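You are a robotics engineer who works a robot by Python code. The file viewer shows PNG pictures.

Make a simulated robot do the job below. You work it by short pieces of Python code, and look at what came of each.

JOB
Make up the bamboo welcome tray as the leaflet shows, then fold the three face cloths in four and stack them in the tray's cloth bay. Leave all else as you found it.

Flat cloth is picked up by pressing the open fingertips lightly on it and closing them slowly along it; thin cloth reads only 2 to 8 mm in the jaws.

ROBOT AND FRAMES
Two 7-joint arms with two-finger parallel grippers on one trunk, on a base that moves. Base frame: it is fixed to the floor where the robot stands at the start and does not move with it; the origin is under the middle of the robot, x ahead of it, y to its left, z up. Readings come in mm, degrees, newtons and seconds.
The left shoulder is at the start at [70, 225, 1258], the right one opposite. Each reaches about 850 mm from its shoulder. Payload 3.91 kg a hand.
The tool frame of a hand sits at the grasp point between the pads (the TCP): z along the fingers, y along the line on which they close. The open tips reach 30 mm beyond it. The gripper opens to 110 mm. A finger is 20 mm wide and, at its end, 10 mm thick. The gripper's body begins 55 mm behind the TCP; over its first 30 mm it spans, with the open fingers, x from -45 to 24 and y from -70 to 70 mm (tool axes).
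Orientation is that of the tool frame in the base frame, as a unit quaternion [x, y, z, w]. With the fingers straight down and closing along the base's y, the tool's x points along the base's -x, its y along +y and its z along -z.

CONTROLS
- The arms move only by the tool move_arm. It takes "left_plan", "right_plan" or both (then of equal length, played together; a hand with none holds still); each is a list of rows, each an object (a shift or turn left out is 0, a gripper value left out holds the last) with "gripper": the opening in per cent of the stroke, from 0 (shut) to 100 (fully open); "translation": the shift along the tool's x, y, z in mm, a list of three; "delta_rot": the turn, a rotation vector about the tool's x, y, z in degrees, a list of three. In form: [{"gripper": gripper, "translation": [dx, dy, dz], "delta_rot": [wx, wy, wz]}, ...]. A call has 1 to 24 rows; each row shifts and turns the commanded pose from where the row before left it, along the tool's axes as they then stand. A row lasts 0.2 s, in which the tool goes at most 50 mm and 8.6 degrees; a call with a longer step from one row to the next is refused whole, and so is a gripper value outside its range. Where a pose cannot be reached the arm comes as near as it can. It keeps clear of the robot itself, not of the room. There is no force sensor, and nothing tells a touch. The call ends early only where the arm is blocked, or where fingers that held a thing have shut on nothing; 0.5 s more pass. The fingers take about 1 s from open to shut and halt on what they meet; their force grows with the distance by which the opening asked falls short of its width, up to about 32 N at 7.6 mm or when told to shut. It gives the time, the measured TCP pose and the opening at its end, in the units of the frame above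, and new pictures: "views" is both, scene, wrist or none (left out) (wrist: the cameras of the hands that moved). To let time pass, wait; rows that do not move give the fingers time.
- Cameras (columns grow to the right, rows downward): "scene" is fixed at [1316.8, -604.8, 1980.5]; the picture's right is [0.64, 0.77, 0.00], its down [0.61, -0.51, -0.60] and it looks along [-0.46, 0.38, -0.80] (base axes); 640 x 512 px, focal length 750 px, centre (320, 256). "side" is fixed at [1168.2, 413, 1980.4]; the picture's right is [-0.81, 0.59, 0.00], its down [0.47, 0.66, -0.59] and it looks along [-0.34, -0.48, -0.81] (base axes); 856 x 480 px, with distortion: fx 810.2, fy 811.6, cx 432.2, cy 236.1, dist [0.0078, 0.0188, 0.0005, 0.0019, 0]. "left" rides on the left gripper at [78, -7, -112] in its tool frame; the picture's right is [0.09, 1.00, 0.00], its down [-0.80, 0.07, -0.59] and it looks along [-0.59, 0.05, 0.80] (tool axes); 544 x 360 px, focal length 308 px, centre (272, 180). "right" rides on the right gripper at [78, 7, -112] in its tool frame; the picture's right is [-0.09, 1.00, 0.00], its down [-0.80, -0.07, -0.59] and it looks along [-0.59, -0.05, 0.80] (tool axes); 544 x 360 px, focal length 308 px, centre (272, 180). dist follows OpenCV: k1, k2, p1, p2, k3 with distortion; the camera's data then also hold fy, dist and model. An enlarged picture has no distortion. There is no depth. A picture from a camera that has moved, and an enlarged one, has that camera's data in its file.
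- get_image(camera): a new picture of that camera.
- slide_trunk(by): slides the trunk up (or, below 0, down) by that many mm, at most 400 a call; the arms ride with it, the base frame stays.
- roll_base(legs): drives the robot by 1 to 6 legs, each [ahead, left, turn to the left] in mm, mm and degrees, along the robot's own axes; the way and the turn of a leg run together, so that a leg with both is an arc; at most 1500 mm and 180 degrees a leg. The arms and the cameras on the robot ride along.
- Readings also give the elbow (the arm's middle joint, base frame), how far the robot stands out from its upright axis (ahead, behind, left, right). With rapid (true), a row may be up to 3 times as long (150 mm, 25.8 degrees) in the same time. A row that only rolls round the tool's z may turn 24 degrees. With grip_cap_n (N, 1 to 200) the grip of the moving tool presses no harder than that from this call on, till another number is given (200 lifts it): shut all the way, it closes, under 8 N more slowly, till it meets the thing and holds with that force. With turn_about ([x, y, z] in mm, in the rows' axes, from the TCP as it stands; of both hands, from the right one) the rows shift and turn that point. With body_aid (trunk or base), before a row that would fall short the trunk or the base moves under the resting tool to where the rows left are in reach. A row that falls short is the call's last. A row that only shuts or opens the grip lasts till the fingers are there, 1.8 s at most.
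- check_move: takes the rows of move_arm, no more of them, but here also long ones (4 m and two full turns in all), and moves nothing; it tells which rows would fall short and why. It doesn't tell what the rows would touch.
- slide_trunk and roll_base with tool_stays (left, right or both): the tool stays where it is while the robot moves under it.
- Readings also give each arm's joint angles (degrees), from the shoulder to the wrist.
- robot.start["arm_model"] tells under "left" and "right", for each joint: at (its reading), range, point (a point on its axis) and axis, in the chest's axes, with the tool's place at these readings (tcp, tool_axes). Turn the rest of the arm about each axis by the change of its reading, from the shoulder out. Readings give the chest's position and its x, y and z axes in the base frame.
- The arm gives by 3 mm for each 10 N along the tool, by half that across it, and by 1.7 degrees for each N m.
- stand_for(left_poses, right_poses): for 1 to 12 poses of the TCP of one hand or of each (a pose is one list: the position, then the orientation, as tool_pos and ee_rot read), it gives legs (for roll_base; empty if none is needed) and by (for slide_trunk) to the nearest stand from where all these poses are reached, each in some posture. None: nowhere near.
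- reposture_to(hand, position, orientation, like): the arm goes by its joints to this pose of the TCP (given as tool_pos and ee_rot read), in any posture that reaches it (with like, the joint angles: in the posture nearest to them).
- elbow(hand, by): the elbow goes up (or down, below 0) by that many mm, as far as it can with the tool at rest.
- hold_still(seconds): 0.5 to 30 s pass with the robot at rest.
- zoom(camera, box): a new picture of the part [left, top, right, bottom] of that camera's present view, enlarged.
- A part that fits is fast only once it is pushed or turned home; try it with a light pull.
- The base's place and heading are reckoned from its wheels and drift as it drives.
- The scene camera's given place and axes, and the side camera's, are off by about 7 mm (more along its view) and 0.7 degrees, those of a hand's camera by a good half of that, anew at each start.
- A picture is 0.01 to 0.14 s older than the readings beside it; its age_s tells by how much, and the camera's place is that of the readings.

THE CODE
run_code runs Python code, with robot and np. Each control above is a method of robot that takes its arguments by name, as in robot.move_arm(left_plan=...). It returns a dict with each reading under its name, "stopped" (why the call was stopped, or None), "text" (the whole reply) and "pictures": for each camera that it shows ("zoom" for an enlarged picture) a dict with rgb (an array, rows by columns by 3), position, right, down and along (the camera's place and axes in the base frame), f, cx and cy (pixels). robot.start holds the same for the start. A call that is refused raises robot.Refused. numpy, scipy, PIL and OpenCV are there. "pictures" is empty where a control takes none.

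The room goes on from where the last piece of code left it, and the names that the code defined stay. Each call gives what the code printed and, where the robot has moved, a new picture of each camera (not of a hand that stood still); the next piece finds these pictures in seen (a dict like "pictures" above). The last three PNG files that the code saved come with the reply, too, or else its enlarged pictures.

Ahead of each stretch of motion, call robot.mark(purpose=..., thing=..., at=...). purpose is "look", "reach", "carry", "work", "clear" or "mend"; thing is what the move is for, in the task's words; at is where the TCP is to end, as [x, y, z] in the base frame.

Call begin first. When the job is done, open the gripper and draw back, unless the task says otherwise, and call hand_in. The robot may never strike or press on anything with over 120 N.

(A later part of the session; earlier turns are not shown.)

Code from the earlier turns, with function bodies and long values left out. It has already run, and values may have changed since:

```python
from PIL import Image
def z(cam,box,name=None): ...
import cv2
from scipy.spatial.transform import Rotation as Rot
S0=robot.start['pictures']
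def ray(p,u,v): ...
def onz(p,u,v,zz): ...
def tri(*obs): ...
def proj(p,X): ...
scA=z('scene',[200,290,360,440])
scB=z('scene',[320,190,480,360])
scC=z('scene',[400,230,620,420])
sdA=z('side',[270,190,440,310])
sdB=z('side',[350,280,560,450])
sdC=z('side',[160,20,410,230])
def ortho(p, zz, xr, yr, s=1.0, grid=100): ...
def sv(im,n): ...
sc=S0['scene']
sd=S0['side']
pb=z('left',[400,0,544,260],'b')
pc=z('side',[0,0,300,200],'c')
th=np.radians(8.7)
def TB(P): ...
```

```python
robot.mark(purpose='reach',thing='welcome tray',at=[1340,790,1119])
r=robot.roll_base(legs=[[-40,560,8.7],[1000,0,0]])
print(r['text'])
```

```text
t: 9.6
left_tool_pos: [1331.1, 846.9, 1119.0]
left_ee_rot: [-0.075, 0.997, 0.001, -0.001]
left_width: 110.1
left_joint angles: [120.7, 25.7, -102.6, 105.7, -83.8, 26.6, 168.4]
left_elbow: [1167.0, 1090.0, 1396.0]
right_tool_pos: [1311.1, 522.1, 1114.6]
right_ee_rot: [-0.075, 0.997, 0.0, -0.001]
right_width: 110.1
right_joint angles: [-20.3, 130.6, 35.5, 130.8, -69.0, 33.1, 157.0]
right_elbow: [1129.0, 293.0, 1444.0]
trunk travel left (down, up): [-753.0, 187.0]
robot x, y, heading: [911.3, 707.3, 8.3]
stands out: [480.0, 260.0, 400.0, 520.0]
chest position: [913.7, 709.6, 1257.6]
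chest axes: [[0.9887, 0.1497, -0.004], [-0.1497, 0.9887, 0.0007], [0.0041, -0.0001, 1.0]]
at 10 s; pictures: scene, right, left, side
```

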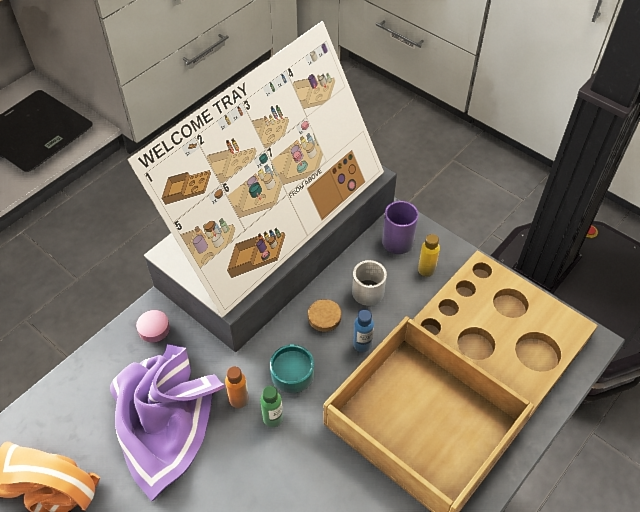

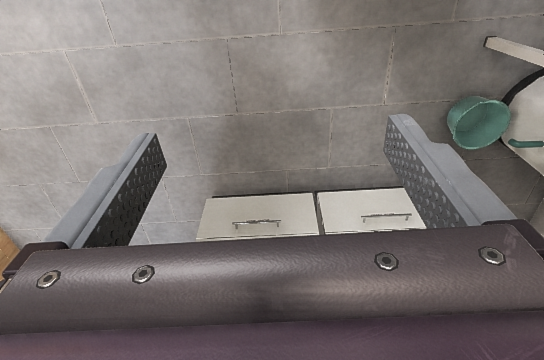

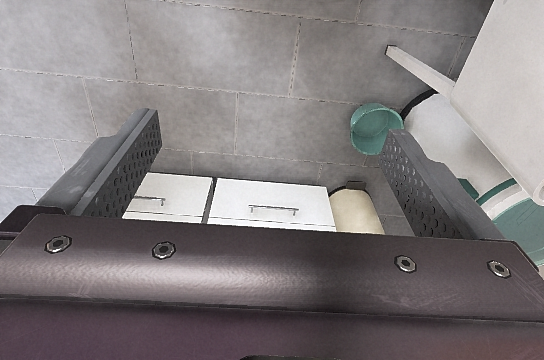

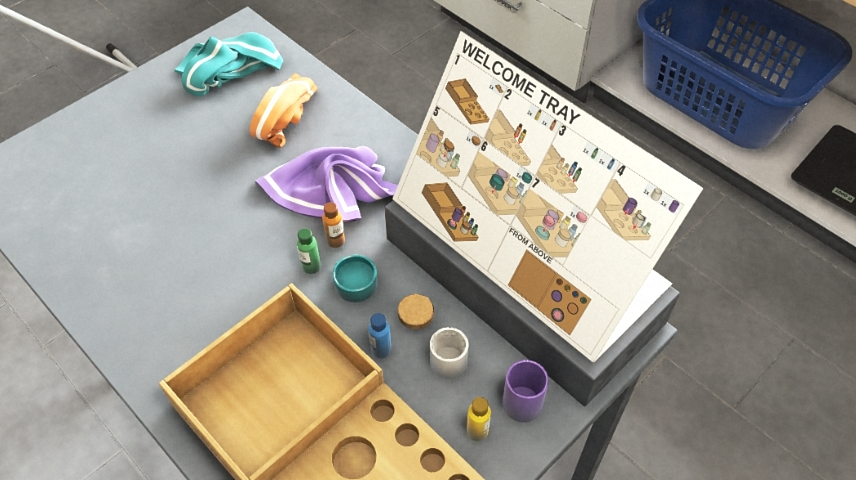

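```python
for cam,uv,zz in [('right',(206,198),90),('right',(403,187),90),('left',(218,178),90),('left',(352,135),200),('left',(388,48),0),('right',(20,250),400)]:
    print(cam,uv,TB(onz(seen[cam],*uv,zz)))
AM=robot.start['arm_model']
def fk(h,q,full=False):
    m=AM[h];R=np.eye(3);t=np.zeros(3);pts=[];axs=[]
    for i in range(7):
        a=np.array(m['axis'][i],float);a/=np.linalg.norm(a);p=np.array(m['point'][i],float)
        pts.append(R@p+t);axs.append(R@a)
        Ri=Rot.from_rotvec(a*np.radians(q[i]-m['at'][i])).as_matrix()
        t=R@(p-Ri@p)+t;R=R@Ri
    T=R@np.array(m['tcp'])+t;A=R@np.array(m['tool_axes']).T
    return (T,A,np.array(pts),np.array(axs)) if full else (T,A)
def ik(h,P,A,q0,it=60,mid=0.0):
    rg=np.array(AM[h]['range']);q=np.array(q0,float)
    for k in range(it):
        T,B,pts,axs=fk(h,q,True)
        e=np.r_[P-T,200*Rot.from_matrix(A@B.T).as_rotvec()]
        if np.linalg.norm(e)<0.3 and (k>15 or not mid): break
        J=np.vstack([np.cross(axs,T-pts).T,200*axs.T])
        free=np.ones(7,bool)
        for _ in range(4):
            Jf=J*free;Ji=Jf.T@np.linalg.inv(Jf@Jf.T+100*np.eye(6));dq=np.degrees(Ji@e)
            if mid and k<it-10:
                x=(q-rg.mean(1))/(rg[:,1]-rg[:,0])*2
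                dq+=(np.eye(7)-Ji@Jf)@(-mid*x**5*free)
            dq*=min(1,12/max(1e-9,abs(dq).max()))
            bad=((q+dq<rg[:,0])&(q<=rg[:,0]+1e-6))|((q+dq>rg[:,1])&(q>=rg[:,1]-1e-6))
            if not (bad&free).any():break
            free&=~bad
        q=np.clip(q+dq,rg[:,0],rg[:,1])
    T,B=fk(h,q);return q,np.linalg.norm(np.r_[P-T,200*Rot.from_matrix(A@B.T).as_rotvec()])
def Rz(a): return Rot.from_euler('z',a,degrees=True).as_matrix()
D0=np.diag([-1.,1,-1])
rng=np.random.default_rng(0)
import time
for h,sg in (('left',1),('right',-1)):
  for P in ([500,sg*200,-300],[400,0,-300]):
    out=[]
    for yaw in range(-180,180,45):
        q,e=np.array(AM[h]['at']),0
        T,B=fk(h,q)
        for s in np.linspace(0,1,10)[1:]:
            q,e=ik(h,T+(np.array(P)-T)*s,Rz(yaw*s)@D0,q,20,10)
        print(h,P,yaw,q.round(),round(e),fk(h,q,True)[2][3].round())
```

```text
right (206, 198) [2208.7  -72.2   90. ]
right (403, 187) [2225.2  856.1   90. ]
left (218, 178) [2211.5  459.8   90. ]
left (352, 135) [1886.1  979.4  200. ]
left (388, 48) [1613.9 1093.7    0. ]
right (20, 250) [2159.  -761.5  400. ]
left [500, 200, -300] -180 [ 105.   37. -119.   95.  -70.   10.  -34.] 0 [309. 394.  56.]
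left [500, 200, -300] -135 [ 105.   37. -118.   95.  -70.   10.   11.] 0 [309. 394.  55.]
left [500, 200, -300] -90 [ 104.   38. -117.   94.  -71.   10.   56.] 0 [308. 395.  53.]
left [500, 200, -300] -45 [ 103.   38. -116.   94.  -72.    9.  100.] 0 [308. 396.  50.]
left [500, 200, -300] 0 [ 100.   39. -112.   94.  -74.    7.  144.] 0 [308. 400.  38.]
left [500, 200, -300] 45 [ 85.  42. -90.  86. -84.   1. 172.] 33 [300. 413. -21.]
left [500, 200, -300] 90 [  90.    4. -147.   25.  -84.   69.  172.] 135 [365. 238. -17.]
left [500, 200, -300] 135 [  75.    8. -147.    2.  -84.   86.  172.] 232 [350. 256. -92.]
left [400, 0, -300] -180 [ 108.    9. -116.  104.  -63.   12.    3.] 0 [353. 258.  84.]
left [400, 0, -300] -135 [ 107.   10. -116.  104.  -64.   11.   48.] 0 [353. 259.  81.]
left [400, 0, -300] -90 [ 106.   10. -115.  104.  -65.   11.   92.] 0 [354. 261.  77.]
left [400, 0, -300] -45 [ 103.   11. -111.  103.  -69.    9.  136.] 0 [357. 266.  63.]
left [400, 0, -300] 0 [ 88.  15. -95.  99. -84.  -1. 172.] 9 [360. 285. -10.]
left [400, 0, -300] 45 [ 36.  26. -47. 106. -84. -40. 172.] 113 [ 241.  343. -214.]
left [400, 0, -300] 90 [  73.  -23. -147.    2.  -84.   74.  172.] 213 [322.  99. -92.]
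left [400, 0, -300] 135 [  62.   -8.   35.    2.  -84. -103.  172.] 253 [ 339.  197. -122.]
right [500, -200, -300] -180 [-66. 147.   1.  64. -84. 115. 172.] 372 [ 303. -387.   86.]
right [500, -200, -300] -135 [-66. 147.  27.  59. -84.  79. 172.] 282 [ 307. -380.   90.]
right [500, -200, -300] -90 [-66. 147.  48.  70. -84.  46. 172.] 179 [ 308. -375.   95.]
right [500, -200, -300] -45 [-66. 144.  49.  90. -63.  25. 172.] 66 [ 300. -388.   92.]
right [500, -200, -300] 0 [-66. 147.  48.  97. -59.  17. 151.] 1 [ 308. -375.   95.]
right [500, -200, -300] 45 [-66. 147.  48.  97. -59.  17. 106.] 1 [ 308. -375.   95.]
right [500, -200, -300] 90 [-66. 147.  48.  97. -59.  17.  61.] 1 [ 308. -375.   95.]
right [500, -200, -300] 135 [-66. 147.  48.  97. -59.  17.  16.] 1 [ 308. -375.   95.]
right [400, 0, -300] -180 [-66. 147.  11.  82. -84. 115. 172.] 465 [ 305. -384.   87.]
right [400, 0, -300] -135 [-66. 147.  38.  76. -84.  82. 172.] 390 [ 308. -377.   92.]
right [400, 0, -300] -90 [-66. 147.  62.  90. -84.  45. 172.] 295 [ 308. -372.   99.]
right [400, 0, -300] -45 [-66. 147.  55. 110. -50.  20. 172.] 175 [ 308. -374.   97.]
right [400, 0, -300] 0 [-66. 147.  57. 121. -48.   7. 172.] 81 [ 308. -373.   98.]
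right [400, 0, -300] 45 [-66. 147.  58. 122. -48.   6. 132.] 79 [ 308. -373.   98.]
right [400, 0, -300] 90 [-66. 147.  58. 122. -48.   6.  87.] 79 [ 308. -373.   98.]
right [400, 0, -300] 135 [-66. 147.  58. 122. -48.   6.  42.] 79 [ 308. -373.   98.]
at 10 s; pictures: none, as the robot has not moved
```

```python
def sols(h,P,A,n=30):
    rg=np.array(AM[h]['range']);out=[]
    for i in range(n):
        q,e=ik(h,np.array(P,float),A,rng.uniform(rg[:,0],rg[:,1]),60,15)
        if e<1 and all(abs(q-o).max()>20 for o in out): out.append(q)
    return out
def marg(h,q):
    rg=np.array(AM[h]['range']);return np.minimum(q-rg[:,0],rg[:,1]-q).min()
t0=time.time()
for P in ([500,-200,-300],[400,0,-300],[300,-150,-350],[600,-200,-250]):
  for yaw in (0,90,180,-90):
    print(P,yaw)
    for q in sorted(sols('right',P,Rz(yaw)@D0,14),key=lambda q:-marg('right',q))[:3]:
        print('    ',q.round(),round(marg('right',q)),fk('right',q,True)[2][3].round())
print(time.time()-t0)
```

```text
[500, -200, -300] 0
     [-66. 147.  48.  97. -59.  17. 151.] 0 [ 308. -375.   95.]
[500, -200, -300] 90
     [ 110.   35. -127.   96.  -64.   14.   59.] 20 [ 308. -383.   79.]
     [-66. 147.  48.  97. -59.  17.  61.] 0 [ 308. -375.   95.]
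[500, -200, -300] 180
     [ 110.   35. -126.   96.  -64.   14.  -32.] 20 [ 308. -384.   77.]
     [-66. 147.  48.  97. -59.  17. -29.] 0 [ 308. -375.   95.]
[500, -200, -300] -90
     [ 106.   37. -120.   95.  -69.   11. -124.] 15 [ 308. -392.   60.]
     [ -66.  147.   48.   97.  -59.   17. -119.] 0 [ 308. -375.   95.]
[400, 0, -300] 0
[400, 0, -300] 90
     [  97.   14. -105.  102.  -76.    4.   88.] 8 [ 360. -275.   33.]
[400, 0, -300] 180
     [  97.   13. -105.  102.  -75.    5.   -2.] 9 [ 360. -275.   35.]
[400, 0, -300] -90
     [  99.   13. -107.  102.  -74.    6.  -91.] 10 [ 359. -273.   41.]
[300, -150, -350] 0
     [ -20.    8.  -18.  135.    4. -114.   16.] 1 [ -19. -262. -286.]
     [ -15.   19.  -27.  135.   24. -114.    9.] 1 [   9. -315. -280.]
     [ 75.  48. -95. 131. -84. -18. 172.] 0 [ 274. -433.  -55.]
[300, -150, -350] 90
     [  97.   43. -119.  132.  -68.  -12.   86.] 12 [ 296. -416.   20.]
     [ -20.    9.  -18.  135.    5. -114.  -74.] 1 [ -18. -265. -285.]
     [ -23.   -9.   -6.  135.  -27. -115.  -63.] 0 [ -33. -173. -279.]
[300, -150, -350] 180
     [ 104.   39. -127.  133.  -62.  -10.   -3.] 11 [ 303. -402.   49.]
     [  80.   47. -100.  131.  -81.  -16.   -7.] 3 [ 279. -432.  -40.]
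     [ -20.   10.  -19.  135.    6. -114. -164.] 1 [ -16. -268. -285.]
[300, -150, -350] -90
     [ -19.   13.  -21.  135.   11. -114.  104.] 1 [ -10. -282. -285.]
     [ -23.  -12.   -4.  135.  -31. -115.  118.] 0 [ -32. -160. -277.]
     [ -13.   23.  -30.  135.   31. -115.   97.] 0 [  22. -332. -277.]
[600, -200, -250] 0
     [ 108.   21. -125.   66.  -71.   27.  134.] 13 [ 340. -318.   80.]
     [ 114.  -23.  139.   69.   61.   34. -135.] 0 [ 328. -119.  104.]
[600, -200, -250] 90
     [ 105.   23. -118.   64.  -76.   22.   40.] 8 [ 342. -324.   65.]
     [114. -23. 139.  69.  61.  34. 135.] 0 [ 328. -119.  104.]
[600, -200, -250] 180
     [ 103.   23. -114.   63.  -79.   19.  -51.] 5 [ 343. -326.   57.]
     [114. -23. 138.  69.  61.  34.  45.] 0 [ 328. -119.  104.]
[600, -200, -250] -90
     [ 102.   24. -113.   62.  -80.   18. -142.] 4 [ 343. -327.   54.]
3.41426420211792
at 10 s; pictures: none, as the robot has not moved
```

```python
def best(h,P,A,seeds):
    b=None
    for s in seeds:
        q,e=ik(h,np.array(P,float),A,s,50,25)
        if e<1 and (b is None or marg(h,q)>marg(h,b)): b=q
    return b
QA=np.array([110,35,-127,96,-64,14,59.])
for zz in (-200,-300,-400,-500):
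    print('z',zz,'  y=',list(range(-600,301,100)))
    for x in range(700,50,-100):
        row=[]
        for y in range(-600,301,100):
            q=best('right',[x,y,zz],Rz(120)@D0,[QA]);row.append('  .' if q is None else '%3d'%marg('right',q))
        print(x,' '.join(row))
```

```text
z -200   y= [-600, -500, -400, -300, -200, -100, 0, 100, 200, 300]
700   .   .   .   .   .   .   .   .   .   .
600   .   .   2   5   8  10  12   .   .   .
500   0   0   0   4   9  13  15   9   .   .
400   .   .   .   0   7  14  18  16   .   .
300   .   .   .   .   0   5  18  17   0   .
200  15  11   .   .   .   .   4  13   .   .
100   3   .   .   .   .   .   .   3   .   .
z -300   y= [-600, -500, -400, -300, -200, -100, 0, 100, 200, 300]
700   .   .   .   .   .   .   .   .   .   .
600   .   7   8   9  11  11  11   .   .   .
500   5   5   6   9  12  14  15   9   .   .
400   2   1   2   5  10  15  18  15   .   .
300   5   6   3   0   5  10  19  14   .   .
200  17  18   1   .   .   .   9   7   .   .
100  12   4   .   .   .   .   2   .   .   .
z -400   y= [-600, -500, -400, -300, -200, -100, 0, 100, 200, 300]
700   .   .   .   .   .   .   .   .   .   .
600   .   0  14  14  14  13   6   .   .   .
500  15  15  15  15  15  16  15   7   .   .
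400  17  17  16  14  14  16  16  14   .   .
300  22  22  20  16  13  15  17  14   .   .
200  27  27  13   4   2   8  15   7   .   .
100  21  19   5   .   .   2   8   0   .   .
z -500   y= [-600, -500, -400, -300, -200, -100, 0, 100, 200, 300]
700   .   .   .   .   .   .   .   .   .   .
600   .   .   4  17  18  12   .   .   .   .
500   1  25  25  23  21  19  18   5   .   .
400  30  30  28  25  22  19  17  14   .   .
300  39  39  36  31  24  19  16  13   2   .
200  36  40  27  20  20  18  14  10   4   .
100  33  34  22  14  13  20   8   4   8   .
at 10 s; pictures: none, as the robot has not moved
```

```python
ST=r
def BT(P):
    P=np.array(P,float);return np.array([P[0]*np.cos(th)-P[1]*np.sin(th),P[0]*np.sin(th)+P[1]*np.cos(th),*P[2:]])
def legs_to(goals):
    x,y,h=ST['robot x, y, heading'];p=np.array([x,y]);out=[]
    for u,v,hh in goals:
        g=BT([u,v]);dh=(hh+np.degrees(th)-h+180)%360-180
        d=Rz(-h)[:2,:2]@(g-p);t=np.radians(dh)
        if abs(t)>1e-4: d=np.linalg.solve(np.array([[np.sin(t),-(1-np.cos(t))],[1-np.cos(t),np.sin(t)]])/t,d)
        out.append([round(float(d[0]),1),round(float(d[1]),1),round(float(dh),2)]);p=g;h+=dh
    return out
L=legs_to([(1620,150,-90),(1560,-400,-180)]);print(L)
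robot.mark(purpose='reach',thing='welcome tray',at=[1200,-40,1115])
ST=robot.roll_base(legs=L);print(ST['text'])
```

```text
[[802.5, 160.4, -89.6], [479.1, 384.8, -90.0]]
t: 19.2
left_tool_pos: [1199.4, -302.0, 1119.4]
left_ee_rot: [0.996, 0.085, 0.0, 0.001]
left_width: 110.1
left_joint angles: [120.7, 25.7, -102.6, 105.6, -83.8, 26.6, 168.4]
left_elbow: [1367.0, -542.0, 1396.0]
right_tool_pos: [1213.1, 23.1, 1114.8]
right_ee_rot: [0.996, 0.085, 0.0, 0.001]
right_width: 110.1
right_joint angles: [-20.3, 130.6, 35.5, 130.8, -68.9, 33.1, 157.0]
right_elbow: [1389.0, 255.0, 1444.0]
trunk travel left (down, up): [-753.0, 187.0]
robot x, y, heading: [1616.9, -153.1, -170.1]
stands out: [480.0, 260.0, 400.0, 520.0]
chest position: [1614.3, -156.7, 1257.6]
chest axes: [[-0.9857, -0.1685, -0.003], [0.1685, -0.9857, 0.0011], [-0.0031, 0.0006, 1.0]]
cut short: leg 1, 2
at 19 s; pictures: scene, right, left, side
```

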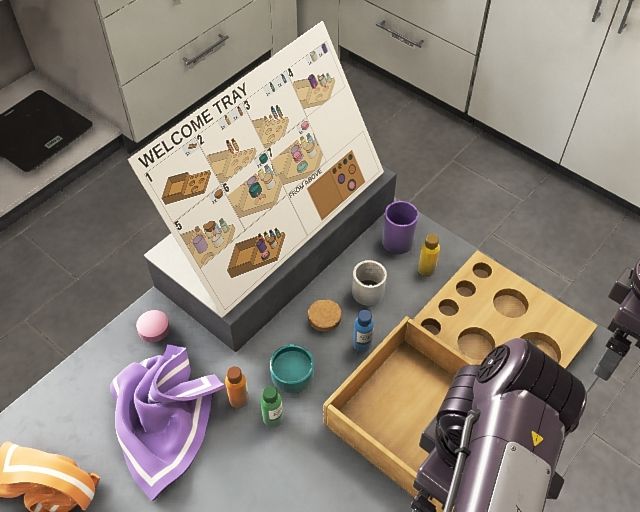

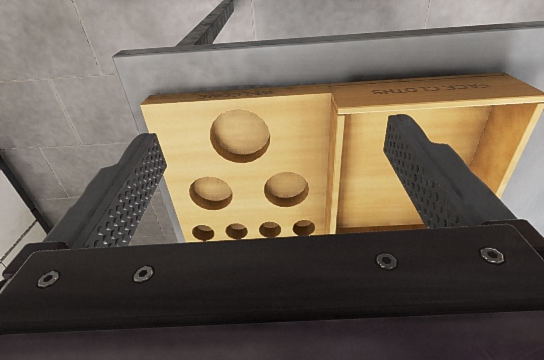

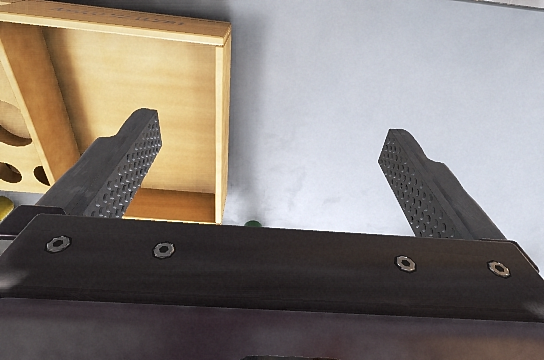

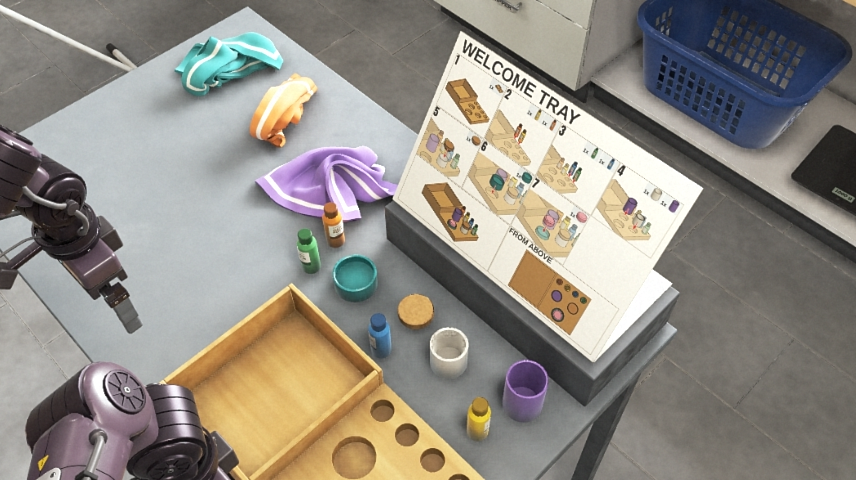

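```python
print(ST['stopped'])
V={}  # name -> (picture, camera, stand, readings)
STAND=1
for n,p_,c in [('scA',scA,'scene'),('scB',scB,'scene'),('scC',scC,'scene'),('sdA',sdA,'side'),('sdB',sdB,'side'),('sdC',sdC,'side'),('sc0',S0['scene'],'scene'),('sd0',S0['side'],'side')]:
    V[n]=dict(p=p_,cam=c,stand=0)
def snap(name,cam,box=None,save=None):
    p=z(cam,box) if box is not None else robot.get_image(camera=cam)['pictures'][cam]
    V[name]=dict(p=p,cam=cam,stand=STAND)
    if save: sv(p['rgb'],save)
    return p
snap('r1a','right',[130,80,370,250],'a');snap('r1b','right',[320,60,544,240],'b');snap('l1a','left',[0,0,330,235],'c')
snap('r1f','right');snap('l1f','left');
```

```text
None
at 19 s; pictures: a.png, b.png, c.png
```

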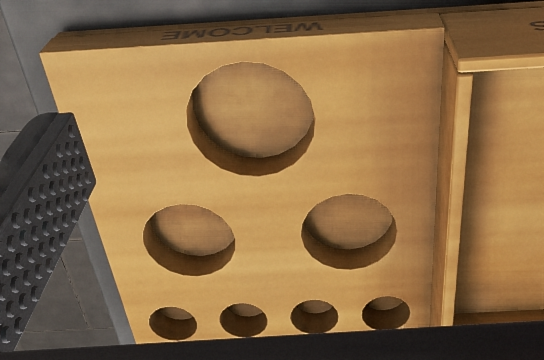

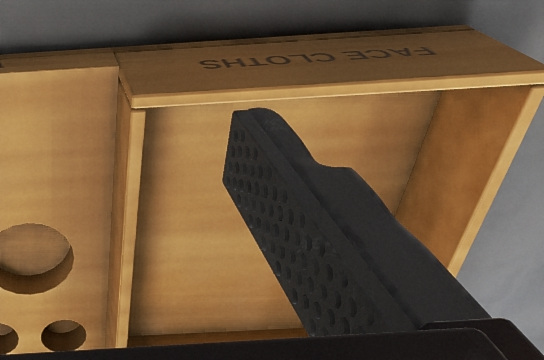

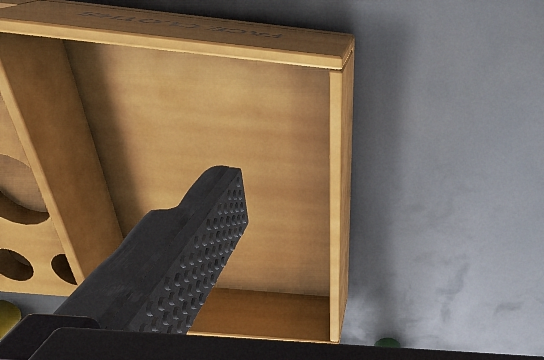

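```python
snap('r1c','right',[185,160,320,250],'a');snap('r1d','right',[175,95,310,185],'b')
p=V['r1a']['p']
for n,uv,uv2 in [('dish',(250,117),(397,327)),('jarw',(189,240),(322,197)),('tumw',(349,231),(229,305)),('w4',(173,323),(246,108)),('w3',(243,320),(201,158)),('w2',(314,316),(155,208)),('w1',(386,313),(107,260)),('corner',(40,53),(556,257))]:
    print(n,TB(onz(p,*uv,879)),TB(onz(scC,*uv2,879)))
print('table corner',TB(onz(V['r1f']['p'],114,56,845)),'leg foot',TB(onz(V['r1f']['p'],236,3,0)))
X,e=tri((V['r1b']['p'],543,88),(V['l1a']['p'],342,66));print(TB(X),e)
X,e=tri((V['r1b']['p'],131,107),(V['r1b']['p'],131,107)) if 0 else (None,None)
```

```text
dish [1097.5 -112.2  879. ] [1072.2  -86.9  879. ]
jarw [1006.4  -58.   879. ] [984.6 -35.7 879. ]
tumw [1006.6 -167.8  879. ] [ 985.  -142.8  879. ]
w4 [927.1 -30.7 879. ] [907.4  -8.9 879. ]
w3 [926.6 -84.2 879. ] [908.  -62.4 879. ]
w2 [ 927.1 -138.1  879. ] [ 908.1 -114.5  879. ]
w1 [ 926.5 -192.2  879. ] [ 908.1 -166.8  879. ]
corner [1145.9    0.3  879. ] [1121.2   24.   879. ]
table corner [1195.1   28.1  845. ] leg foot [1148.1  -31.5    0. ]
[1142.3 -432.9  929.6] 3.972954394283288
at 19 s; pictures: a.png, b.png
```

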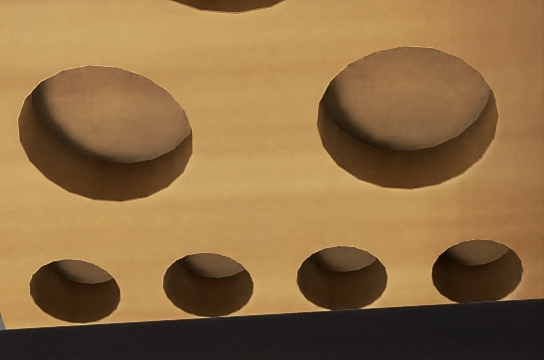

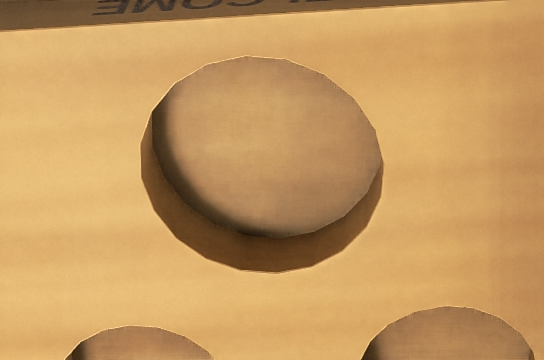

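```python
L=legs_to([(1305,-420,-180)]);print(L)
robot.mark(purpose='reach',thing='orange bottle',at=[890,-30,1215])
ST=robot.roll_base(legs=L);print(ST['stopped'],ST['robot x, y, heading'])
STAND=2
snap('r2f','right');snap('l2f','left')
snap('r2a','right',[130,20,400,240],'a');snap('l2a','left',[60,20,400,240],'b')
ST=robot.slide_trunk(by=100);print(ST['text'])
```

```text
[[270.4, 21.3, -1.2]]
None [1350.1, -224.0, -171.5]
t: 23.8
left_tool_pos: [929.3, -357.9, 1217.6]
left_ee_rot: [0.997, 0.073, 0.001, 0.001]
left_width: 110.1
left_joint angles: [120.5, 25.6, -102.7, 105.5, -83.7, 26.5, 168.3]
left_elbow: [1093.0, -602.0, 1496.0]
right_tool_pos: [950.6, -33.2, 1213.1]
right_ee_rot: [0.997, 0.073, 0.002, 0.0]
right_width: 110.1
right_joint angles: [-20.4, 130.7, 35.3, 130.7, -68.8, 33.0, 157.0]
right_elbow: [1133.0, 195.0, 1542.9]
trunk travel left (down, up): [-853.0, 87.0]
robot x, y, heading: [1350.0, -224.0, -171.5]
stands out: [480.0, 260.0, 400.0, 520.0]
chest position: [1347.7, -222.4, 1357.5]
chest axes: [[-0.9893, -0.1461, -0.0039], [0.1461, -0.9893, 0.0009], [-0.004, 0.0003, 1.0]]
at 24 s; pictures: scene, right, left, side, a.png, b.png
```

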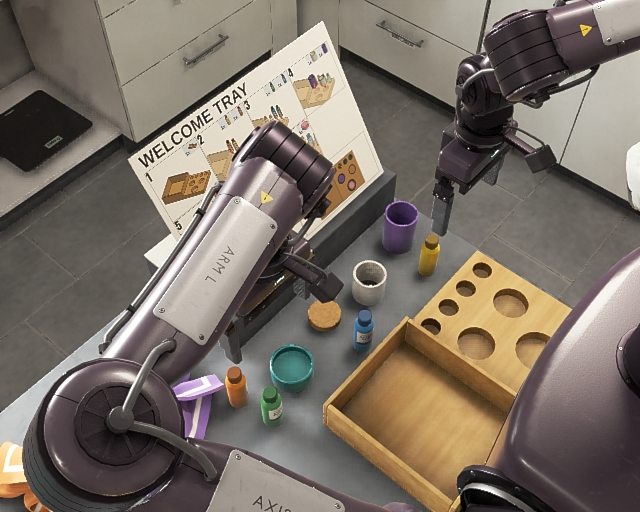

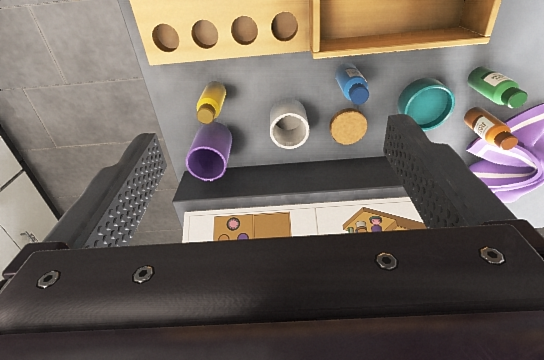

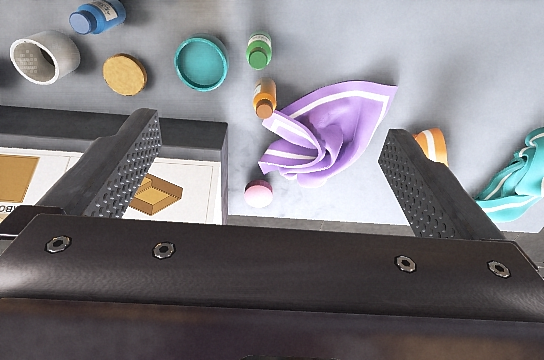

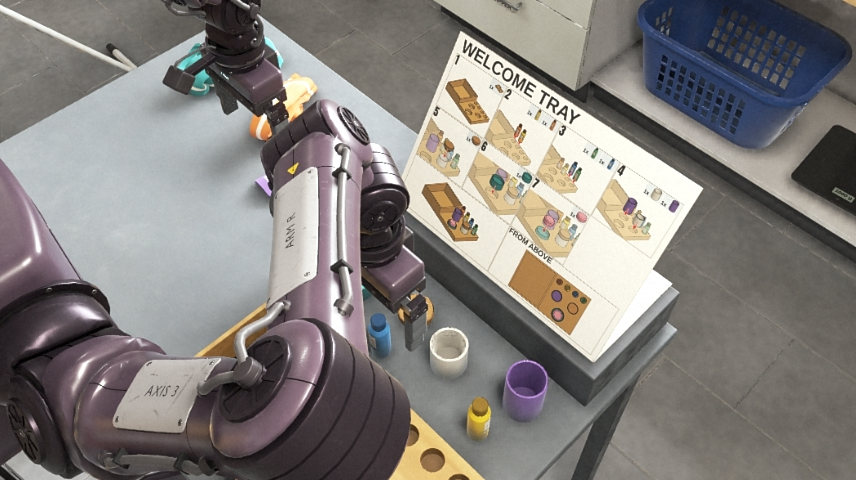

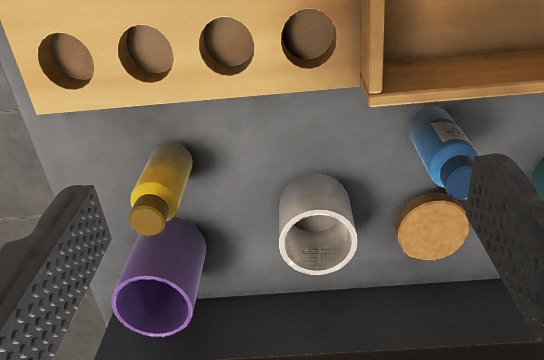

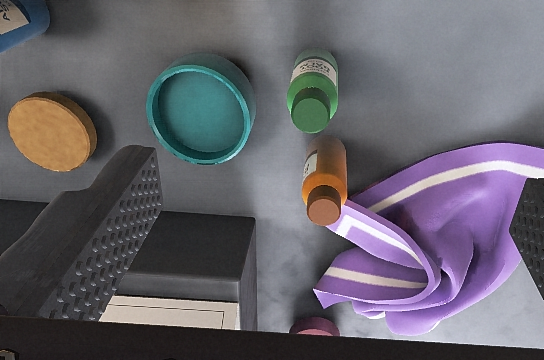

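```python
snap('r3f','right');snap('l3f','left')
def tile(ims,n=2):
    h=max(i.shape[0] for i in ims);w=max(i.shape[1] for i in ims)
    ims=[np.pad(i,((0,h-i.shape[0]),(0,w-i.shape[1]),(0,0))) for i in ims]
    while len(ims)%n: ims.append(np.zeros_like(ims[0]))
    return np.vstack([np.hstack(ims[i:i+n]) for i in range(0,len(ims),n)])
a=[snap('r3a','right',[140,0,320,70])['rgb'],snap('r3b','right',[170,70,335,190])['rgb'],snap('r3c','right',[300,40,470,155])['rgb'],snap('r3d','right',[400,50,544,160])['rgb'],
snap('l3a','left',[0,0,170,112])['rgb'],snap('l3b','left',[160,15,320,125])['rgb']]
sv(tile(a),'a')
```

```text
at 24 s; pictures: a.png
```

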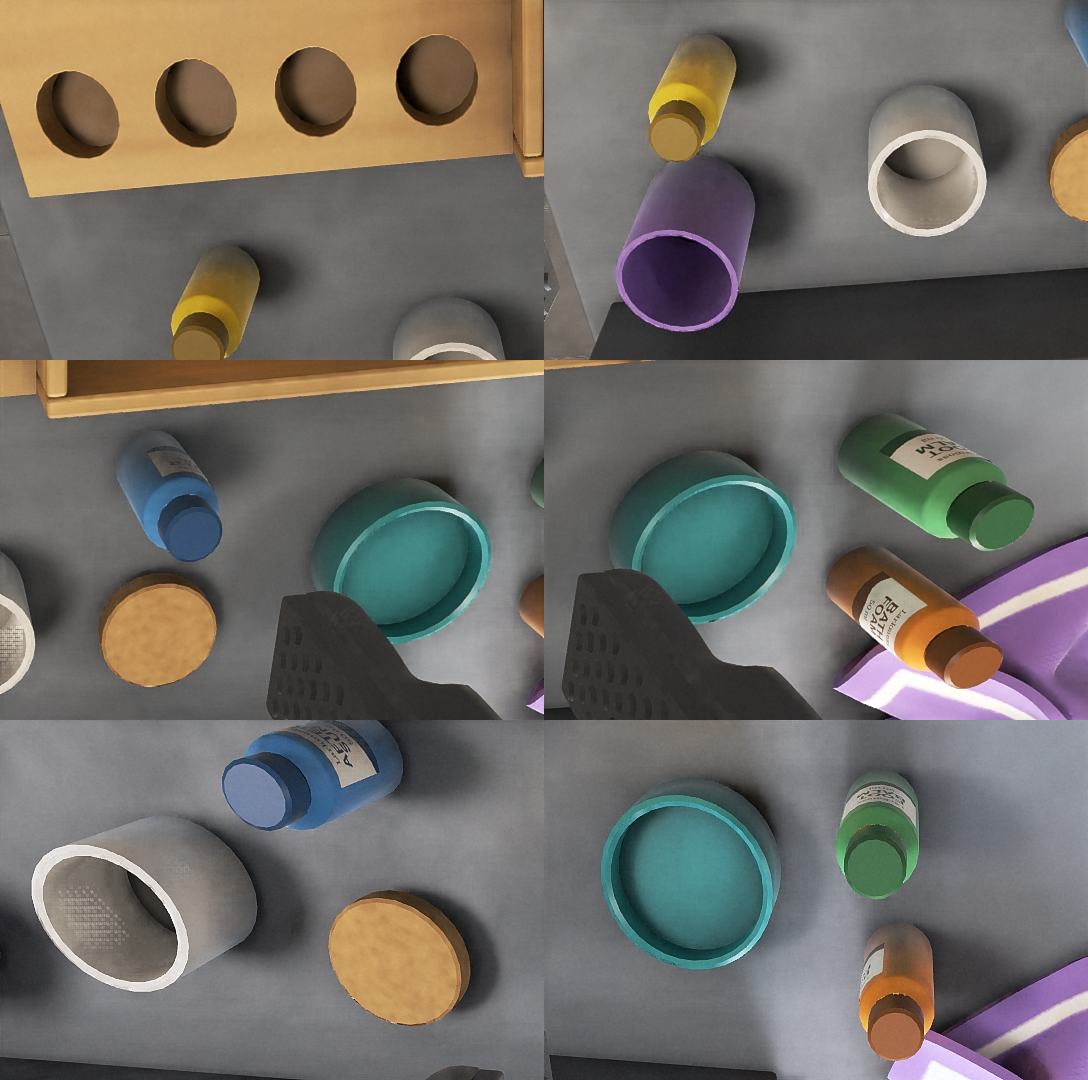

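```python
from scipy.optimize import least_squares
OBS=[]
def ob(v,**k):
    for n,uv in k.items(): OBS.append((v,n,np.array(uv,float)))
ob('scA',orange=(164,282),green=(286,349),dish=(361,253),cork=(473,80),blue=(610,89),plinth=(170,211))
ob('sdA',orange=(330,69),green=(226,174),dish=(427,330),plinth=(556,196))
ob('scB',jar=(229,252),tum=(324,71),yellow=(417,149),w2=(467,353),w3=(518,296),w4=(568,241),cork=(94,371),blue=(214,380))
ob('sdB',cork=(317,83),blue=(211,113),jar=(411,181),tum=(632,279),yellow=(499,351),w1=(223,368),w2=(292,436))
ob('scC',wd=(397,327),wj=(322,197),wt=(229,305),w4=(246,108),w3=(201,158),w2=(155,208),c1=(556,257),c2=(233,55))
ob('r1a',wd=(250,119),wj=(189,240),wt=(349,231),c1=(40,53))
ob('r1c',w4=(75,291),w3=(208,284),w2=(342,278),w1=(477,271))
ob('r2a',w4=(66,61),w3=(146,53),w2=(227,46),w1=(309,39),c2=(37,114),yellow=(147,219),tum=(153,306),jar=(318,243),cork=(433,231))
ob('l2a',cork=(49,135),dish=(198,115),green=(310,114),orange=(324,210))
ob('r3a',w4=(78,114),w3=(196,103),w2=(316,91),w1=(437,80),c2=(30,197))
ob('r3b',yellow=(130,138),tum=(134,281),jar=(383,183))
ob('r3c',blue=(192,177),cork=(159,276))
ob('r3d',green=(459,161),orange=(429,304),dish=(170,190))
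ob('l3a',blue=(256,74),jar=(110,198),cork=(394,242))
ob('l3b',dish=(143,162),green=(331,148),orange=(351,316))
CAL={c:np.zeros(6) for c in ('scene','side','left','right')};OFF={0:np.zeros(3),1:np.zeros(3),2:np.zeros(3)};REF=2
def corr(v,cal=None,off=None):
    cal=cal or CAL;off=off or OFF
    p=v['p'];c=cal[v['cam']];M=np.stack([p['right'],p['down'],p['along']],1)
    u_,s_,vt=np.linalg.svd(M);M=u_@vt
    pos=np.array(p['position'])+M@c[3:];M=M@Rot.from_rotvec(np.radians(c[:3])).as_matrix()
    o=off[0 if v['cam'] in('scene','side') else v['stand']];R=Rz(o[2]);c0=np.array([900.,-150,0])
    q=dict(p);q['position']=R@(pos-c0)+c0+[o[0],o[1],0];M=R@M
    q['right'],q['down'],q['along']=M.T;return q
PT={}
def bundle():
    names=sorted({o[1] for o in OBS});cams=list(CAL);sts=[s for s in OFF if s!=REF]
    for n in names:
        if n not in PT:
            PT[n]=tri(*[(corr(V[v]),*uv) for v,m,uv in OBS if m==n])[0]
    def un(x):
        cal={c:x[6*i:6*i+6] for i,c in enumerate(cams)};k=24
        off={s:x[k+3*i:k+3*i+3] for i,s in enumerate(sts)};off[REF]=np.zeros(3);k+=3*len(sts)
        return cal,off,{n:x[k+3*i:k+3*i+3] for i,n in enumerate(names)}
    def res(x,show=False):
        cal,off,pt=un(x);P={v:corr(V[v],cal,off) for v in {o[0] for o in OBS}};r=[]
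        for v,n,uv in OBS:
            p=P[v];d=np.linalg.norm(pt[n]-p['position']);e=(proj(p,pt[n])[0]-uv)*d/p['f'];r+=list(e/0.5)
            if show and np.linalg.norm(e)>1.0: print('  ',v,n,e)
        for c in cams:
            k=1 if c in('scene','side') else 0.55
            r+=list(cal[c][:3]/(0.45*k))+list(cal[c][3:]/(np.array([4.5,4.5,7])*k))
        for s in sts: r+=list(off[s]/([40,40,2] if s==0 else [6,6,0.6]))
        r+=[(pt[n][2]-pt['w2'][2])/0.3 for n in ('w1','w3','w4','wd','wj','wt','c1','c2')]
        r+=[(pt[n][2]-pt['blue'][2])/0.3 for n in ('orange','green','yellow')]
        return np.array(r)
    x0=np.concatenate([CAL[c] for c in cams]+[OFF[s] for s in sts]+[PT[n] for n in names])
    s=least_squares(res,x0,loss='soft_l1',f_scale=2);res(s.x,True)
    cal,off,pt=un(s.x);CAL.update(cal);OFF.update(off);PT.update(pt)
    cov=np.linalg.inv(s.jac.T@s.jac);sd_=un(np.sqrt(np.diag(cov)))[2]
    with np.printoptions(precision=2): print(CAL,OFF,s.cost)
    for n in names: print(n,PT[n],TB(PT[n])[:2],sd_[n])
bundle()
```

```text
sdA dish [-1.1  0.5]
   r3c blue [ 0.3 -1.3]
{'scene': array([-0.14,  0.25,  0.31,  1.61,  1.38, -1.43]), 'side': array([ 0.35,  0.08, -0.08,  1.23, -4.7 , -9.2 ]), 'left': array([0.03, 0.07, 0.11, 0.69, 0.73, 1.13]), 'right': array([ 0.32,  0.04, -0.08, -0.93, -1.45,  1.97])} {0: array([ 21.19, -17.51,  -0.21]), 1: array([-1.1 , -1.24, -0.16]), 2: array([0., 0., 0.])} 30.17474370923238
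blue [ 893.  -146.8  945.6] [ 860.5 -280.2] [2.4 1.9 2.8]
c1 [1138.5  169.2  884.8] [1150.9   -5. ] [2.6 2.4 2.9]
c2 [896.6 133.6 884.8] [906.5  -3.5] [2.6 2.3 2.9]
cork [ 813.9 -163.9  875.5] [ 779.7 -285.1] [2.5 2.  2.9]
dish [ 859.6 -273.8  887.6] [ 808.3 -400.6] [2.5 2.  3. ]
green [ 900.4 -348.8  945.7] [ 837.3 -481. ] [2.4 2.  2.8]
jar [820.9 -66.4 912.2] [ 801.4 -189.8] [2.5 2.  2.9]
orange [ 838.3 -370.1  945.5] [ 772.7 -492.7] [2.6 2.1 2.8]
plinth [ 764.  -320.9  852.9] [ 706.7 -432.7] [2.8 2.1 3.3]
tum [772.2  54.7 936.9] [771.6 -62.7] [2.7 2.2 2.9]
w1 [956.  -48.2 884.7] [ 937.7 -192.2] [2.4 2.  2.9]
w2 [948.5   3.4 884.8] [ 938.1 -140.1] [2.4 2.  2.9]
w3 [940.9  55.  884.8] [938.4 -87.9] [2.5 2.1 2.9]
w4 [933.  106.9 884.9] [938.5 -35.4] [2.5 2.2 2.9]
wd [1106.3   53.6  884.8] [1101.7 -114.4] [2.4 2.2 2.9]
wj [1012.7   92.1  884.7] [1015.   -62.2] [2.5 2.2 2.9]
wt [1028.3  -13.3  884.7] [1014.5 -168.7] [2.4 2.  2.9]
yellow [853.9  49.3 945.6] [851.5 -80.4] [2.6 2.1 2.8]
at 24 s; pictures: none, as the robot has not moved
```

```python
def rect(v,c,half,s=0.25,zz=None):
    p=corr(V[v]) if isinstance(v,str) else v
    return ortho(p,c[2] if zz is None else zz,(c[0]-half,c[0]+half),(c[1]-half,c[1]+half),s,grid=0)
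def circ(v,c,r0,w=2.5,arc=None):
    p=corr(V[v]) if isinstance(v,str) else v
    c=np.array(c,float);r=r0;g=cv2.GaussianBlur(p['rgb'].astype(np.float32),(0,0),0.8)
    for it,ww in enumerate((w,w*0.6,w*0.4)):
        an=np.radians(np.arange(0,360,4) if arc is None else np.arange(arc[0],arc[1],3));rs=np.arange(r-ww,r+ww,0.1)
        P=np.stack([c[0]+np.cos(an)[:,None]*rs,c[1]+np.sin(an)[:,None]*rs,np.full((len(an),len(rs)),c[2])],-1)
        uv=proj(p,P.reshape(-1,3)).reshape(len(an),len(rs),2).astype(np.float32)
        I=cv2.remap(g,uv[...,0]-.5,uv[...,1]-.5,cv2.INTER_CUBIC,borderMode=cv2.BORDER_REPLICATE);G=np.linalg.norm(I[:,4:]-I[:,:-4],axis=2);k=G.argmax(1)+2
        E=P[np.arange(len(an)),k,:2]
        s=least_squares(lambda x:np.linalg.norm(E-x[:2],axis=1)-x[2],[c[0],c[1],r],loss='cauchy',f_scale=0.25)
        c[:2]=s.x[:2];r=s.x[2]
    return c,r,float((abs(s.fun)<0.4).mean())
for n,r0,vs in [('w1',18,['r3a','r2a','r1c','sdB']),('w2',18,['r3a','r2a','r1c','scB']),('w3',18,['r3a','r2a','r1c','scB']),('w4',18,['r3a','r2a','r1c','scB']),('wd',38,['r1d','scC']),('wj',30,['r1c','scC']),('wt',31,['r1c','scC']),('tum',30,['r3b','scB','sdB']),('jar',29,['r3b','l3a','scB']),('dish',35,['l3b','scA','sdA']),('cork',29,['l3a','r3c','scA'])]:
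    for v in vs:
        c,r,f=circ(v,PT[n],r0);print(n,v,c-PT[n],round(2*r,1),round(f,2))
# well floors: far rim of floor seen in r1c / r1d
def silh(v,n,uv,zz): 
    return np.linalg.norm(onz(corr(V[v]),*uv,zz)[:2]-PT[n][:2])
for v,n,uv in [('r1d','wd',(278,237)),('r1c','wj',(122,162)),('r1c','wt',(402,151)),('r1c','w2',(345,271)),('l3b','dish',(150,229)),('sdA','dish',(427,286)),('r3b','jar',(382,180)),('r3b','tum',(150,156)),('r3b','jar',(378,85)),('sdA','green',(252,335)),('sdA','dish',(432,449)),('scA','cork',(472,141)),('sdB','cork',(319,138))]:
    print(v,n,[(zz,round(silh(v,n,uv,zz),1)) for zz in (850,855,860,865,870,875)])
```

```text
w1 r3a [-0.5 -0.1  0. ] 35.1 1.0
w1 r2a [-0.6 -0.2  0. ] 35.1 0.99
w1 r1c [-1.  -0.2  0. ] 35.1 0.88
w1 sdB [-0.1  0.4  0. ] 35.0 1.0
w2 r3a [-0.7 -0.   0. ] 35.1 1.0
w2 r2a [-0.7 -0.1  0. ] 35.0 1.0
w2 r1c [-1.1 -0.1  0. ] 35.1 0.94
w2 scB [ 0.1 -0.4  0. ] 35.0 0.99
w3 r3a [-0.7  0.1  0. ] 35.2 1.0
w3 r2a [-0.8  0.1  0. ] 35.1 0.99
w3 r1c [-1.2  0.   0. ] 35.1 0.93
w3 scB [-0.  -0.3  0. ] 35.0 0.99
w4 r3a [-0.6 -0.1  0. ] 35.2 1.0
w4 r2a [-0.7  0.   0. ] 35.1 1.0
w4 r1c [-0.9 -0.1  0. ] 35.1 1.0
w4 scB [ 0.2 -0.5  0. ] 35.1 1.0
wd r1d [-1.8 -0.8  0. ] 75.1 0.97
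wd scC [-0.6 -0.4  0. ] 75.1 0.96
wj r1c [-1.4 -0.   0. ] 61.1 0.99
wj scC [-0.2 -0.   0. ] 61.0 0.97
wt r1c [-1.4 -0.1  0. ] 63.1 1.0
wt scC [-0.1 -0.1  0. ] 63.2 0.91
tum r3b [-1.   0.6  0. ] 60.4 0.98
tum scB [-0.   0.5  0. ] 60.3 0.97
tum sdB [ 0.1 -0.1  0. ] 60.0 0.93
jar r3b [-0.8  0.   0. ] 58.3 1.0
jar l3a [-1.2 -0.3  0. ] 58.2 1.0
jar scB [-0.  -0.1  0. ] 58.4 1.0
dish l3b [-1.5 -0.4  0. ] 72.4 0.99
dish scA [-0.7 -0.2  0. ] 72.3 0.96
dish sdA [0.3 1.9 0. ] 68.0 0.56
cork l3a [-0.8 -0.6  0. ] 57.8 0.81
cork r3c [-0.6 -0.1  0. ] 57.9 0.83
cork scA [ 0.3 -0.4  0. ] 57.8 0.84
r1d wd [(850, np.float64(46.9)), (855, np.float64(43.8)), (860, np.float64(40.8)), (865, np.float64(37.8)), (870, np.float64(34.8)), (875, np.float64(31.8))]
r1c wj [(850, np.float64(42.4)), (855, np.float64(38.1)), (860, np.float64(33.8)), (865, np.float64(29.6)), (870, np.float64(25.4)), (875, np.float64(21.3))]
r1c wt [(850, np.float64(43.6)), (855, np.float64(39.5)), (860, np.float64(35.4)), (865, np.float64(31.2)), (870, np.float64(27.1)), (875, np.float64(23.0))]
r1c w2 [(850, np.float64(31.3)), (855, np.float64(26.3)), (860, np.float64(21.3)), (865, np.float64(16.3)), (870, np.float64(11.3)), (875, np.float64(6.4))]
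l3b dish [(850, np.float64(42.5)), (855, np.float64(40.6)), (860, np.float64(38.7)), (865, np.float64(36.7)), (870, np.float64(34.9)), (875, np.float64(33.0))]
sdA dish [(850, np.float64(48.5)), (855, np.float64(45.0)), (860, np.float64(41.5)), (865, np.float64(38.0)), (870, np.float64(34.6)), (875, np.float64(31.1))]
r3b jar [(850, np.float64(29.5)), (855, np.float64(27.0)), (860, np.float64(24.4)), (865, np.float64(21.9)), (870, np.float64(19.4)), (875, np.float64(16.8))]
r3b tum [(850, np.float64(26.7)), (855, np.float64(29.0)), (860, np.float64(31.3)), (865, np.float64(33.7)), (870, np.float64(36.1)), (875, np.float64(38.5))]
r3b jar [(850, np.float64(26.4)), (855, np.float64(28.4)), (860, np.float64(30.3)), (865, np.float64(32.2)), (870, np.float64(34.2)), (875, np.float64(36.1))]
sdA green [(850, np.float64(13.6)), (855, np.float64(16.9)), (860, np.float64(20.3)), (865, np.float64(23.8)), (870, np.float64(27.2)), (875, np.float64(30.6))]
sdA dish [(850, np.float64(33.4)), (855, np.float64(36.5)), (860, np.float64(39.6)), (865, np.float64(42.7)), (870, np.float64(45.9)), (875, np.float64(49.0))]
scA cork [(850, np.float64(21.3)), (855, np.float64(24.3)), (860, np.float64(27.3)), (865, np.float64(30.3)), (870, np.float64(33.3)), (875, np.float64(36.3))]
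sdB cork [(850, np.float64(21.1)), (855, np.float64(24.0)), (860, np.float64(26.8)), (865, np.float64(29.7)), (870, np.float64(32.6)), (875, np.float64(35.4))]
at 24 s; pictures: none, as the robot has not moved
```

```python
RAD=dict(w1=17.5,w2=17.5,w3=17.5,w4=17.5,wd=37.5,wj=30.5,wt=31.5,tum=30.1,jar=29.1,dish=36.1,cork=28.9)
def addcirc(v,n,w=2.5,minf=0.7,quiet=True):
    c,r,f=circ(v,PT[n],RAD[n],w)
    OBS[:]=[o for o in OBS if not(o[0]==v and o[1]==n)]
    ok=f>minf and abs(r-RAD[n])<0.6
    if ok: OBS.append((v,n,proj(corr(V[v]),c)[0]))
    if not quiet or not ok: print(v,n,'ok' if ok else 'rejected',c-PT[n],round(2*r,1),round(f,2))
for v,n,_ in list(OBS):
    if n in RAD: addcirc(v,n)
addcirc('r1d','wd')
bundle()
def unwrap(v,c,r,z0,z1):
    p=corr(V[v]);an=np.radians(np.arange(-180,180,0.5))+th;zs=np.arange(z1,z0,-0.3)
    P=np.stack([c[0]+r*np.cos(an)[None]+0*zs[:,None],c[1]+r*np.sin(an)[None]+0*zs[:,None],zs[:,None]+0*an[None]],-1)
    uv=proj(p,P.reshape(-1,3)).reshape(len(zs),len(an),2).astype(np.float32)
    im=cv2.remap(p['rgb'],uv[...,0],uv[...,1],cv2.INTER_LINEAR)
    d=p['position'][:2]-c[:2];im[:,(np.cos(an)*d[0]+np.sin(an)*d[1])<0]=0
    for a in range(-150,180,30): cv2.putText(im,str(a),((a+180)*2-10,12),0,0.4,(255,255,255));cv2.line(im,((a+180)*2,14),((a+180)*2,24),(255,0,0))
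    return im
sv(tile([unwrap(v,PT[n],16,870,925) for n,v in [('orange','sdA'),('green','l3b'),('blue','scA'),('yellow','sdB')]],1),'a')
```

```text
r3c blue [ 0.2 -1.2]
{'scene': array([-0.06,  0.06,  0.33,  1.62,  0.45, -0.1 ]), 'side': array([ 0.58,  0.24, -0.24,  0.12, -3.77, -5.66]), 'left': array([0.11, 0.05, 0.12, 0.52, 0.94, 0.75]), 'right': array([ 0.32,  0.07, -0.1 , -0.76, -1.46,  1.67])} {0: array([ 26.05, -16.  ,  -0.2 ]), 1: array([-0.24, -1.15,  0.04]), 2: array([0., 0., 0.])} 17.155334889583283
blue [ 893.5 -146.8  946.7] [ 861.1 -280.3] [2.4 1.9 2.8]
c1 [1138.   169.6  885.2] [1150.6   -4.5] [2.5 2.4 2.9]
c2 [896.6 133.3 885.2] [906.5  -3.8] [2.6 2.2 2.9]
cork [ 813.9 -164.2  876.4] [ 779.7 -285.4] [2.5 2.  2.9]
dish [ 858.9 -273.8  888.8] [ 807.6 -400.6] [2.5 1.9 2.9]
green [ 901.1 -348.4  946.9] [ 838.  -480.7] [2.4 2.  2.8]
jar [820.8 -66.8 913.4] [ 801.3 -190.2] [2.5 2.  2.9]
orange [ 839.  -369.8  946.7] [ 773.4 -492.4] [2.5 2.  2.8]
plinth [ 764.1 -321.   854.5] [ 706.8 -432.9] [2.7 2.1 3.3]
tum [772.9  54.3 939.3] [772.2 -63.2] [2.7 2.2 2.8]
w1 [955.7 -48.5 885.1] [ 937.4 -192.5] [2.4 1.9 2.9]
w2 [948.    3.2 885.2] [ 937.6 -140.3] [2.4 2.  2.9]
w3 [940.3  54.8 885.2] [937.8 -88. ] [2.5 2.1 2.9]
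w4 [932.6 106.6 885.2] [937.9 -35.7] [2.5 2.2 2.9]
wd [1105.1   53.3  885.2] [1100.5 -114.5] [2.4 2.1 2.9]
wj [1011.9   92.1  885.2] [1014.2  -62. ] [2.5 2.1 2.9]
wt [1027.8  -13.2  885.2] [1014.  -168.6] [2.4 2.  2.9]
yellow [854.2  48.8 946.7] [851.8 -80.9] [2.6 2.1 2.8]
at 24 s; pictures: a.png
```

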